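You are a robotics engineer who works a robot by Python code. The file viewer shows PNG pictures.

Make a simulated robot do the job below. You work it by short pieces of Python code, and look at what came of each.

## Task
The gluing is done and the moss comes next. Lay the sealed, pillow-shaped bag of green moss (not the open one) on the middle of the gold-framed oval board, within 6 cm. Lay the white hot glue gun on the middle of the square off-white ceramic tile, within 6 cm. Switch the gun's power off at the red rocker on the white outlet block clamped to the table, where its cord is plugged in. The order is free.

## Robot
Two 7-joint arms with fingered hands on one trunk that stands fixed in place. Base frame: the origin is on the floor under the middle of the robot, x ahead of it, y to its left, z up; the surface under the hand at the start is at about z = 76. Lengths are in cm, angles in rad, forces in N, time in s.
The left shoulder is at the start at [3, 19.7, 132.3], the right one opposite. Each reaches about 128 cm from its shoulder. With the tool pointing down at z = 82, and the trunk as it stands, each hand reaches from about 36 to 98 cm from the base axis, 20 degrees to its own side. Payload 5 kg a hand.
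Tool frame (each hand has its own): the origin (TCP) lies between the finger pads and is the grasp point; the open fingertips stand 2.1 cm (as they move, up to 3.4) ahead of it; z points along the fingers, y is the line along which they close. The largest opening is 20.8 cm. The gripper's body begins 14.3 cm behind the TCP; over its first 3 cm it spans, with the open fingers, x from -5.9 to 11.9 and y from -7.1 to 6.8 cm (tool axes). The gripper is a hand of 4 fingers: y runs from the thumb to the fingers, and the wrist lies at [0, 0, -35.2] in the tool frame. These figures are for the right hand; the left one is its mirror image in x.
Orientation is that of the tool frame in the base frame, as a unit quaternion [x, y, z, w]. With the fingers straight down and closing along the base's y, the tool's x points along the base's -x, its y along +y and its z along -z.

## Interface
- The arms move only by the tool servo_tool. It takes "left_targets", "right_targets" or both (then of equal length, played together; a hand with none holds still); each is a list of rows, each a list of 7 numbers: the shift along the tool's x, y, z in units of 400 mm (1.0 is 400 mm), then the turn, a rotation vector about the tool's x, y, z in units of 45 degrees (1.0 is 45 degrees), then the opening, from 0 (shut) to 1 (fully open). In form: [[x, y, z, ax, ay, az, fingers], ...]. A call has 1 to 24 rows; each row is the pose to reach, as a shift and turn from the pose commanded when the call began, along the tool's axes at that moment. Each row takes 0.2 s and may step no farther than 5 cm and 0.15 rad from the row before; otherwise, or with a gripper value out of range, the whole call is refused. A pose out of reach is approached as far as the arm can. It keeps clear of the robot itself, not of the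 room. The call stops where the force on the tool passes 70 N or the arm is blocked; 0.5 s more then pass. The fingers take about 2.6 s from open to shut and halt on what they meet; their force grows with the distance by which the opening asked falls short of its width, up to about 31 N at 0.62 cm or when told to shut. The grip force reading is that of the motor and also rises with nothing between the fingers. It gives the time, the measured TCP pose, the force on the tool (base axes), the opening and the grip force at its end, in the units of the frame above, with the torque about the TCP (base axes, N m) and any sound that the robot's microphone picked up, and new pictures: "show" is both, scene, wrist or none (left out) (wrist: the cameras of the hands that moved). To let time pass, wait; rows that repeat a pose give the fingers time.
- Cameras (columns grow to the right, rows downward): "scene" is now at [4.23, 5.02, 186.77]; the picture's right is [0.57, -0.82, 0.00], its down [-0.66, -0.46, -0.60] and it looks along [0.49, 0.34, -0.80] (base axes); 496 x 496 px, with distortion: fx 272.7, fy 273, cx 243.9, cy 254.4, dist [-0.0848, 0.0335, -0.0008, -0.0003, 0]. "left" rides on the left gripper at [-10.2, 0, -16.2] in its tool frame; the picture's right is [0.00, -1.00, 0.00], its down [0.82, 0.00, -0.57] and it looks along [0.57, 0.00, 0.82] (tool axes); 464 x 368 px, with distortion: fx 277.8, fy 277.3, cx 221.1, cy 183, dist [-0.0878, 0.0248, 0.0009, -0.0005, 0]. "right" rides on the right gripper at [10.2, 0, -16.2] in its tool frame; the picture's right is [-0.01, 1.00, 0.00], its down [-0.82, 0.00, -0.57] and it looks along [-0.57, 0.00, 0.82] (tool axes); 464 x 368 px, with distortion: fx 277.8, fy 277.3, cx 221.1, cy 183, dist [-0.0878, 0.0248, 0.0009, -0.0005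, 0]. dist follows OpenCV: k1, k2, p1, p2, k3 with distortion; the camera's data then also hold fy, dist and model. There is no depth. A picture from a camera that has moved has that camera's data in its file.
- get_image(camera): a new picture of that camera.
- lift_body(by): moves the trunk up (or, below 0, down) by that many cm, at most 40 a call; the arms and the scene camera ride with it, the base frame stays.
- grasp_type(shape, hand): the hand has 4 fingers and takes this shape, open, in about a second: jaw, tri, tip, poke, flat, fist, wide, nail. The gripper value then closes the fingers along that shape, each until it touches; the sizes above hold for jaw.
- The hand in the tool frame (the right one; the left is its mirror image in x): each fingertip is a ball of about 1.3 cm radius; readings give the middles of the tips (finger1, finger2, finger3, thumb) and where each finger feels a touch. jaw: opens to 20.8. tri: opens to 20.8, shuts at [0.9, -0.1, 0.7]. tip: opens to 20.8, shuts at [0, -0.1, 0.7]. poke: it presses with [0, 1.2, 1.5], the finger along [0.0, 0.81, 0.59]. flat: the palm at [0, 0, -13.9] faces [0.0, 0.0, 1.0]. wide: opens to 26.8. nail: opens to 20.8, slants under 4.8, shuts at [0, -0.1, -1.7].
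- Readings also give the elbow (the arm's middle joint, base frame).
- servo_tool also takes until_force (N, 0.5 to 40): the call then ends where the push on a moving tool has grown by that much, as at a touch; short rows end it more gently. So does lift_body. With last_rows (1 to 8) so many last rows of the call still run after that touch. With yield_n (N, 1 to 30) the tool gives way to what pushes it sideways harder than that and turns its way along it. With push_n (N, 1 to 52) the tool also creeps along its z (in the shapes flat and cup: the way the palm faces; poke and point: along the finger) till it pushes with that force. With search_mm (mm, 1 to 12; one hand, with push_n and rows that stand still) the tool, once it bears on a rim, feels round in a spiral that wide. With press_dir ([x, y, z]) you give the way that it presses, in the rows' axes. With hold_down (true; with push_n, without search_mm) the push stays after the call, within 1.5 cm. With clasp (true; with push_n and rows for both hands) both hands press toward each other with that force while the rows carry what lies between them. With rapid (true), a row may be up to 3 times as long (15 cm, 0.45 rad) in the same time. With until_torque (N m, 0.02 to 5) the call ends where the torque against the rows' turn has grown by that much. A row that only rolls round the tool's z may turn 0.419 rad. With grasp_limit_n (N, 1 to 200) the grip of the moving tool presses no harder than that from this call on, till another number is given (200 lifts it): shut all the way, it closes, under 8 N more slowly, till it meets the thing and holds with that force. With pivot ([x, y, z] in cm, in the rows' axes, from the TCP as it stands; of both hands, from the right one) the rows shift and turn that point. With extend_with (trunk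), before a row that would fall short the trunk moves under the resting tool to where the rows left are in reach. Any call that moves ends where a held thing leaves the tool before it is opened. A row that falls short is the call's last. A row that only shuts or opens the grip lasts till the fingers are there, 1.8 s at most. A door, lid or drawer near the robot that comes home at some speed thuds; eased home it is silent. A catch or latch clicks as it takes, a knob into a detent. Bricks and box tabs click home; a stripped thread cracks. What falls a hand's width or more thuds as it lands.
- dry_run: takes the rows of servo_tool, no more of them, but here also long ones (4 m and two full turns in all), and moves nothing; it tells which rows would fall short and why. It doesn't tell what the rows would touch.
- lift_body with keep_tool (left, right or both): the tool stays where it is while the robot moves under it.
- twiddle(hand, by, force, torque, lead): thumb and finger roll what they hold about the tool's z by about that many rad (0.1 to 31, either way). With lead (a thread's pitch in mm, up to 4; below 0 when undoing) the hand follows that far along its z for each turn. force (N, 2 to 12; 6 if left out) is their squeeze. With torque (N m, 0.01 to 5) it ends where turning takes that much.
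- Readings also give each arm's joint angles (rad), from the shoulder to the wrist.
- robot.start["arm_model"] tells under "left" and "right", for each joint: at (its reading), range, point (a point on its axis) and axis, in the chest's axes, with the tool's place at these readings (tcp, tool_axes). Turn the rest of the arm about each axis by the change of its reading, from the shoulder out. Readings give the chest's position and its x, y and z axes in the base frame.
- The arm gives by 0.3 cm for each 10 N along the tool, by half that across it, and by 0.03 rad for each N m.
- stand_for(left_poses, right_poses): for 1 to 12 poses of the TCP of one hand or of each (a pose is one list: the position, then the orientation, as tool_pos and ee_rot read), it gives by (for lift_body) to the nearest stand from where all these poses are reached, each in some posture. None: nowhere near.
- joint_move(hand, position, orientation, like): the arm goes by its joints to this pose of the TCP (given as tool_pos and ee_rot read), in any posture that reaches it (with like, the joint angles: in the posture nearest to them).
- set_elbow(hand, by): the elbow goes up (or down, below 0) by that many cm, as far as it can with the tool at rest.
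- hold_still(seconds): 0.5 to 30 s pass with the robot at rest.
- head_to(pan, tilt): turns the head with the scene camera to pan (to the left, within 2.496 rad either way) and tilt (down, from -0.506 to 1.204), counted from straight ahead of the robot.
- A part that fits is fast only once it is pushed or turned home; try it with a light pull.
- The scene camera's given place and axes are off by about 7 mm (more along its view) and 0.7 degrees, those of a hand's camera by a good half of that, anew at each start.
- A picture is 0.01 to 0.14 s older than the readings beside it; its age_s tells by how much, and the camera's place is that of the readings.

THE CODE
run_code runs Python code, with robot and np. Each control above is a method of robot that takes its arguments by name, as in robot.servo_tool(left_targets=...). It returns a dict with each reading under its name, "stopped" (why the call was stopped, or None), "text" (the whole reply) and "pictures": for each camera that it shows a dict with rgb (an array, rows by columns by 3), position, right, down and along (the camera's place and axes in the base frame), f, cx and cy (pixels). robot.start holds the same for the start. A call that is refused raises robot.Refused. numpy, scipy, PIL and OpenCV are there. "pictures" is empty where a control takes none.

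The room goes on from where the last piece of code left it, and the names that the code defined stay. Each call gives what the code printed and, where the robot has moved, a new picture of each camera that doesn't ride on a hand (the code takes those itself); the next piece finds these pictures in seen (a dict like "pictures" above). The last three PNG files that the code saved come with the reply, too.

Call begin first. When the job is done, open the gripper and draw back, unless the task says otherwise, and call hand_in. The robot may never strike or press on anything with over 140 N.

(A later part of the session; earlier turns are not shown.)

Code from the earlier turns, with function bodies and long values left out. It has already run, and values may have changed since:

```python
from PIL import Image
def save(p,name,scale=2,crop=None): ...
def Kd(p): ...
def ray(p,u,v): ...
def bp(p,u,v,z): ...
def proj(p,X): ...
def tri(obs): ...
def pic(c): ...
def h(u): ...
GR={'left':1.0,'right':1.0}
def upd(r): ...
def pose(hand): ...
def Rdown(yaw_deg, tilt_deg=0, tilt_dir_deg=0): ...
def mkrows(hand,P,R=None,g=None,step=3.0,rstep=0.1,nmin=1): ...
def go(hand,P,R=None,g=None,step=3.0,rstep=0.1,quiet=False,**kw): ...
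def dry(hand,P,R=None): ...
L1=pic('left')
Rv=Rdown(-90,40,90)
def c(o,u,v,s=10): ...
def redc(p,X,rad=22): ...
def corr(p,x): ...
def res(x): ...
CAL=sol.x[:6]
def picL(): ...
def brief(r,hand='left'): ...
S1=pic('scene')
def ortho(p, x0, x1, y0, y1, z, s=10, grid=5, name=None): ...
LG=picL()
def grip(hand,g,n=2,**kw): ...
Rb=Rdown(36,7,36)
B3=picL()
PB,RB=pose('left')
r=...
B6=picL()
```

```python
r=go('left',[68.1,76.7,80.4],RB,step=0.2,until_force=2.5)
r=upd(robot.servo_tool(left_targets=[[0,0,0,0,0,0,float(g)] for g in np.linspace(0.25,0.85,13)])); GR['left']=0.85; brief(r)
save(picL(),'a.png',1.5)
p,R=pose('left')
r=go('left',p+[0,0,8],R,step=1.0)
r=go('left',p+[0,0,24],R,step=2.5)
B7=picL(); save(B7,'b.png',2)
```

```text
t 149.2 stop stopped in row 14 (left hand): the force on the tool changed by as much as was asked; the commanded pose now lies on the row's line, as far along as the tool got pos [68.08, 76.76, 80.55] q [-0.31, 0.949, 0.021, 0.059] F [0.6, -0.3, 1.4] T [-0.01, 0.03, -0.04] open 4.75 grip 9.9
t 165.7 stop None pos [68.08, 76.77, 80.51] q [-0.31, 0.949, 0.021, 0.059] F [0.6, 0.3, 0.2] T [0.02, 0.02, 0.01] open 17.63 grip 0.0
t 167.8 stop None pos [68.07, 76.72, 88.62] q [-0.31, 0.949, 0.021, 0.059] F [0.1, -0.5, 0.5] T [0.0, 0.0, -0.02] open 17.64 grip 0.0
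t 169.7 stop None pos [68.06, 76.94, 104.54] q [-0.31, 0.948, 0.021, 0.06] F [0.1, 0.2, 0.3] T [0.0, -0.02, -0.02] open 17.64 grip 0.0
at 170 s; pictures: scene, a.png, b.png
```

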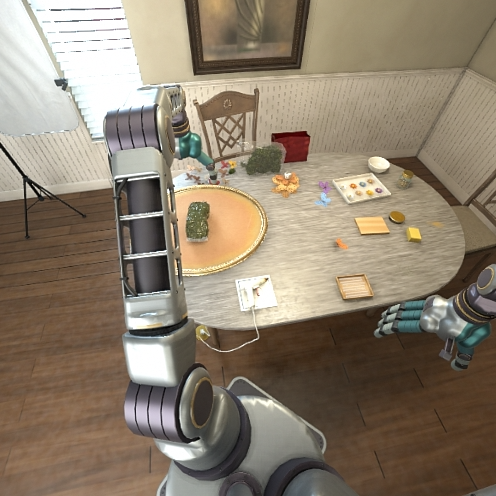

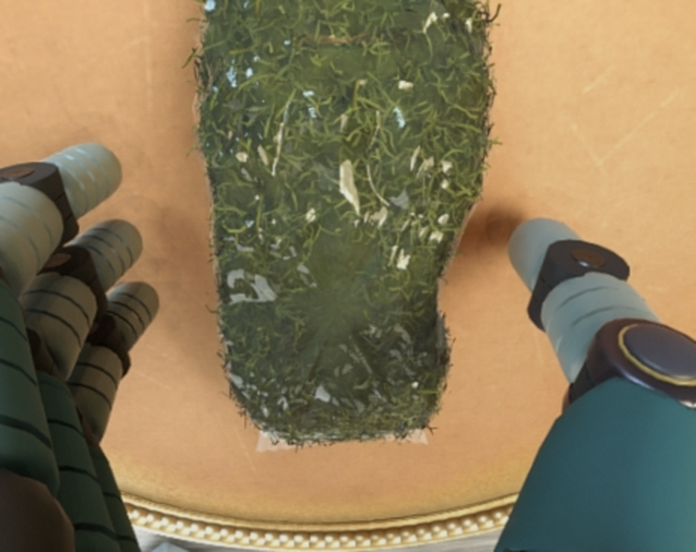

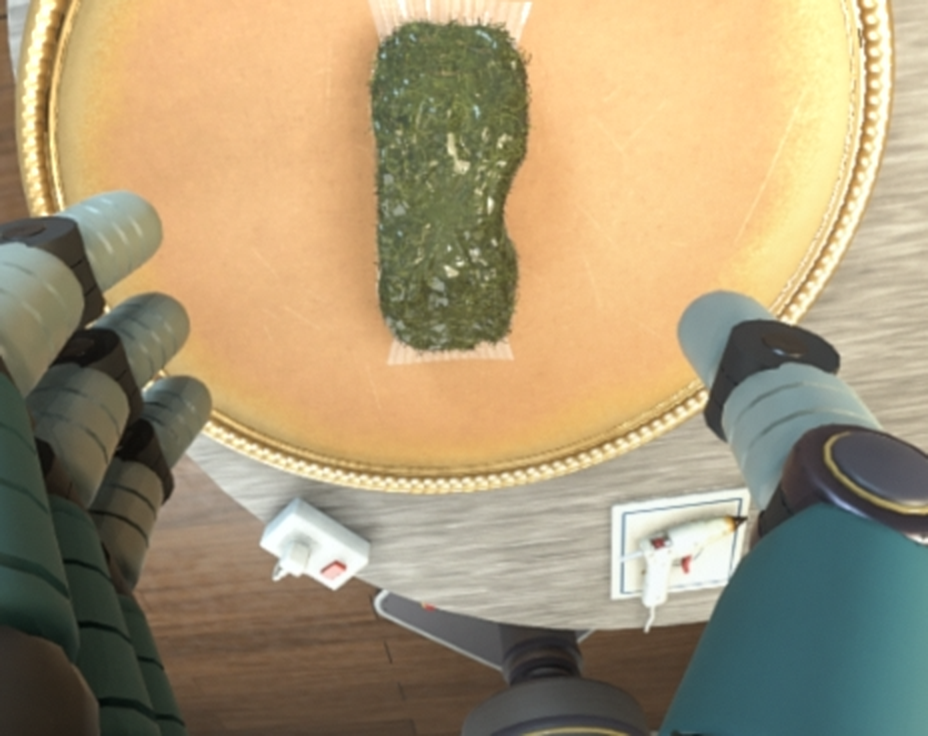

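```python
r=upd(robot.lift_body(by=9.6)); brief(r)
go('left',[45,68,105],Rdown(-30),g=1.0)
go('left',[30,61,100],Rdown(-90))
go('left',[29,62,89],Rv); L10=picL()
u,v=proj(L10,[29.9,63.3,80])[0]; save(L10,'a.png',6,(int(u)-60,max(0,int(v)-55),int(u)+60,int(v)+55))
go('left',[29,62,102],Rdown(-90))
go('left',[12,88,102],Rdown(-100))
S2=pic('scene')
a=ortho(S1,15,150,-45,115,77.5,4.5,10); b=ortho(S2,15,150,-45,115,77.5,4.5,10)
Image.fromarray(np.concatenate([a,b],1)).save('b.png')
ortho(S2,20,110,15,115,79,9,10,'c.png');
```

```text
t 171.4 stop None pos [68.06, 76.94, 113.86] q [-0.31, 0.949, 0.02, 0.057] F [1.1, 0.2, -0.3] T [-0.03, 0.02, 0.02] open 17.64 grip 0.1
t 174.2 stop None pos [45.09, 68.22, 105.21] q [0.263, 0.965, 0.004, 0.004] F [0.3, -0.3, 0.1] T [-0.07, -0.01, 0.04] open 20.77 grip 0.0
t 176.8 stop None pos [29.93, 60.7, 100.08] q [0.708, 0.706, -0.002, 0.002] F [-0.5, 0.2, 1.2] T [0.01, 0.03, 0.01] open 20.77 grip 0.0
t 179.8 stop None pos [28.92, 62.26, 88.91] q [0.662, 0.667, 0.238, -0.245] F [-0.2, 0.1, 0.5] T [0.02, 0.0, 0.03] open 20.77 grip 0.0
t 182.5 stop None pos [28.79, 61.74, 101.82] q [0.707, 0.707, 0.002, 0.001] F [-0.2, -0.2, -0.5] T [0.03, 0.0, 0.01] open 20.77 grip 0.0
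t 185.2 stop None pos [12.25, 87.97, 102.28] q [0.767, 0.641, -0.002, 0.001] F [0.4, 0.2, -0.6] T [0.07, 0.17, 0.04] open 20.77 grip 0.1
at 185 s; pictures: scene, a.png, b.png, c.png
```

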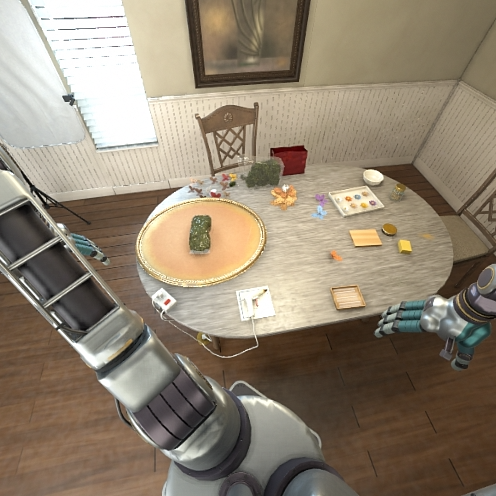

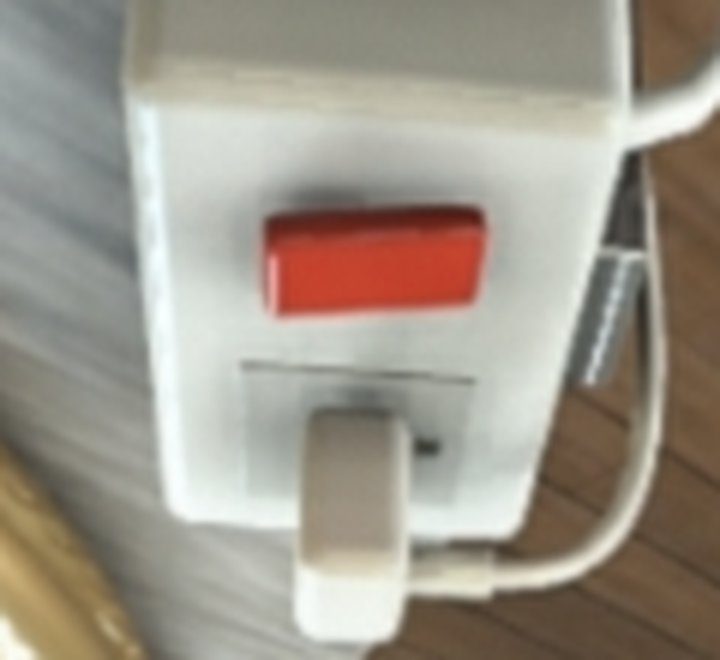

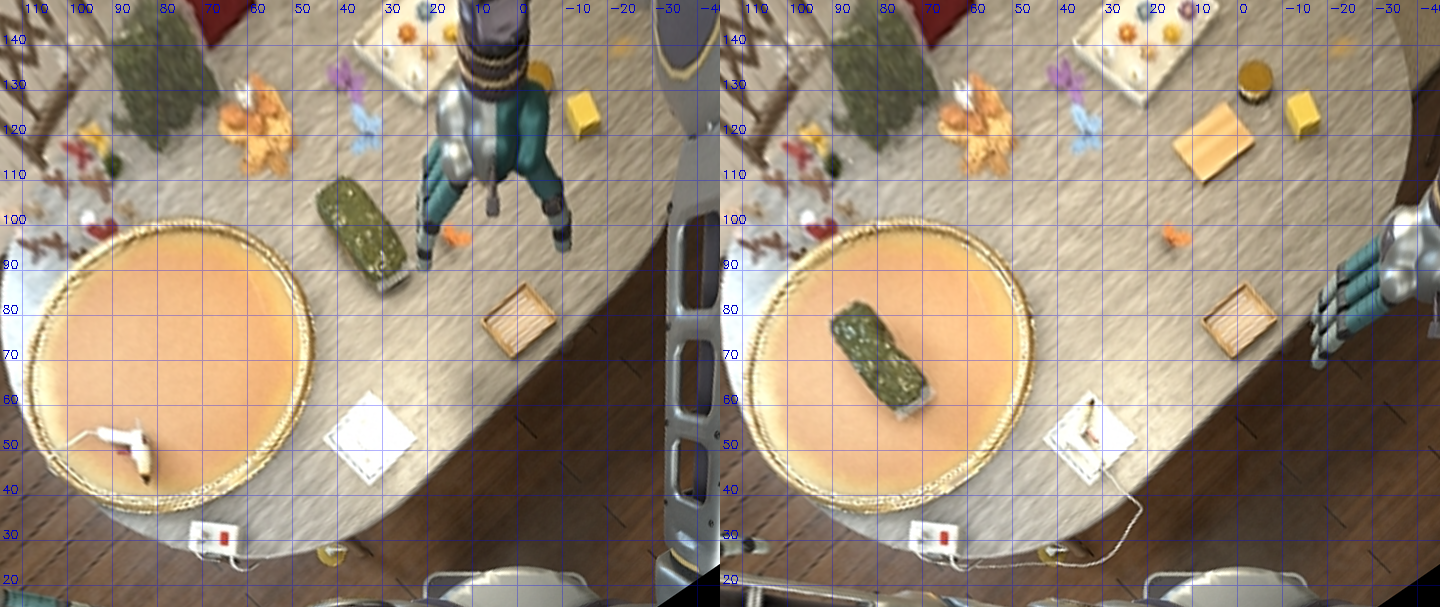

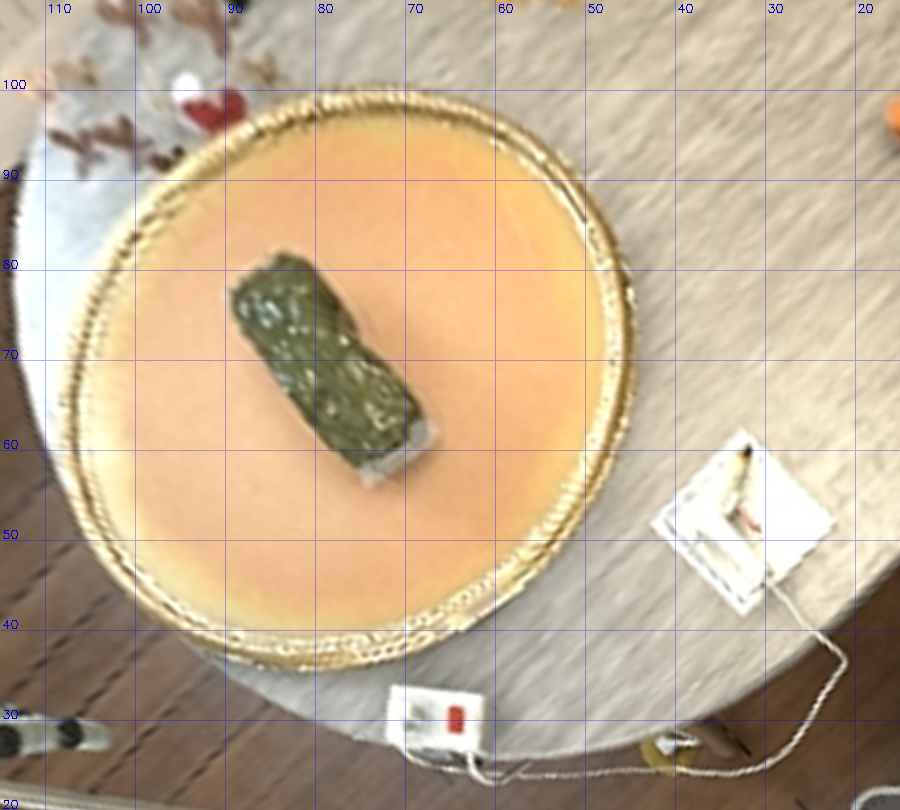

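```python
a=ortho(corr(L1,CAL),46,56,77,87,79.6,40,0); b=ortho(LG,46,56,77,87,79.6,40,0)
Image.fromarray(np.concatenate([a,b],1)).save('a.png')
r=upd(robot.hold_still(seconds=8)); brief(r)
S3=pic('scene')
a=ortho(S2,38,68,17,47,78,14,5); b=ortho(S3,38,68,17,47,78,14,5)
Image.fromarray(np.concatenate([a,b],1)).save('b.png')
```

```text
t 193.2 stop None pos [12.18, 88.02, 102.29] q [0.767, 0.642, -0.003, -0.003] F [-0.1, 0.0, -0.5] T [0.02, -0.05, 0.02] open 20.77 grip 0.0
at 193 s; pictures: scene, a.png, b.png
```

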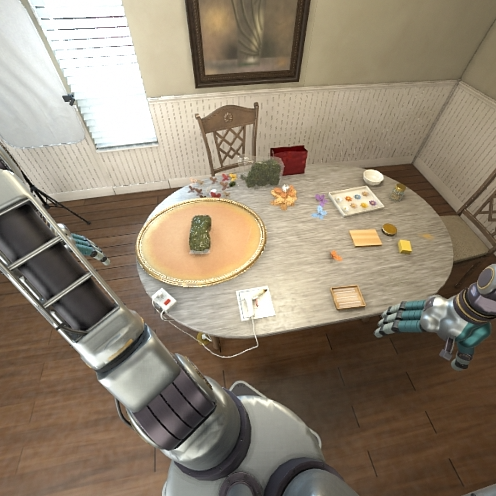

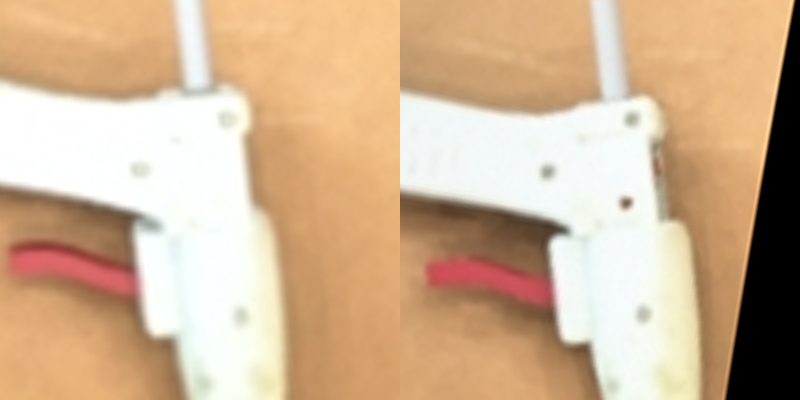

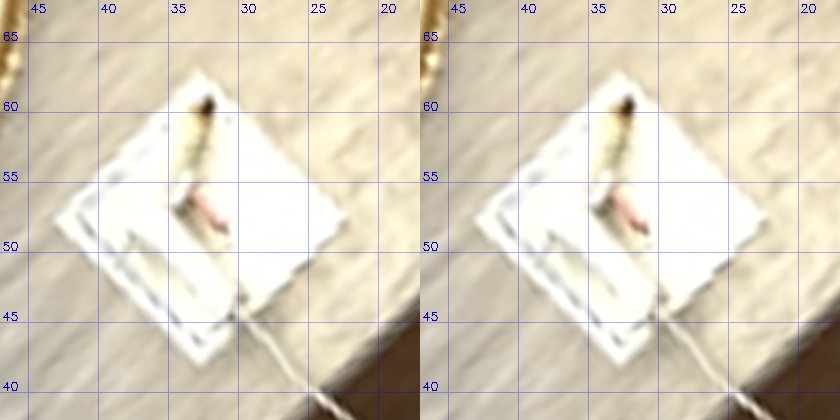

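Request:
hand_in()

```text
Handed in.
```

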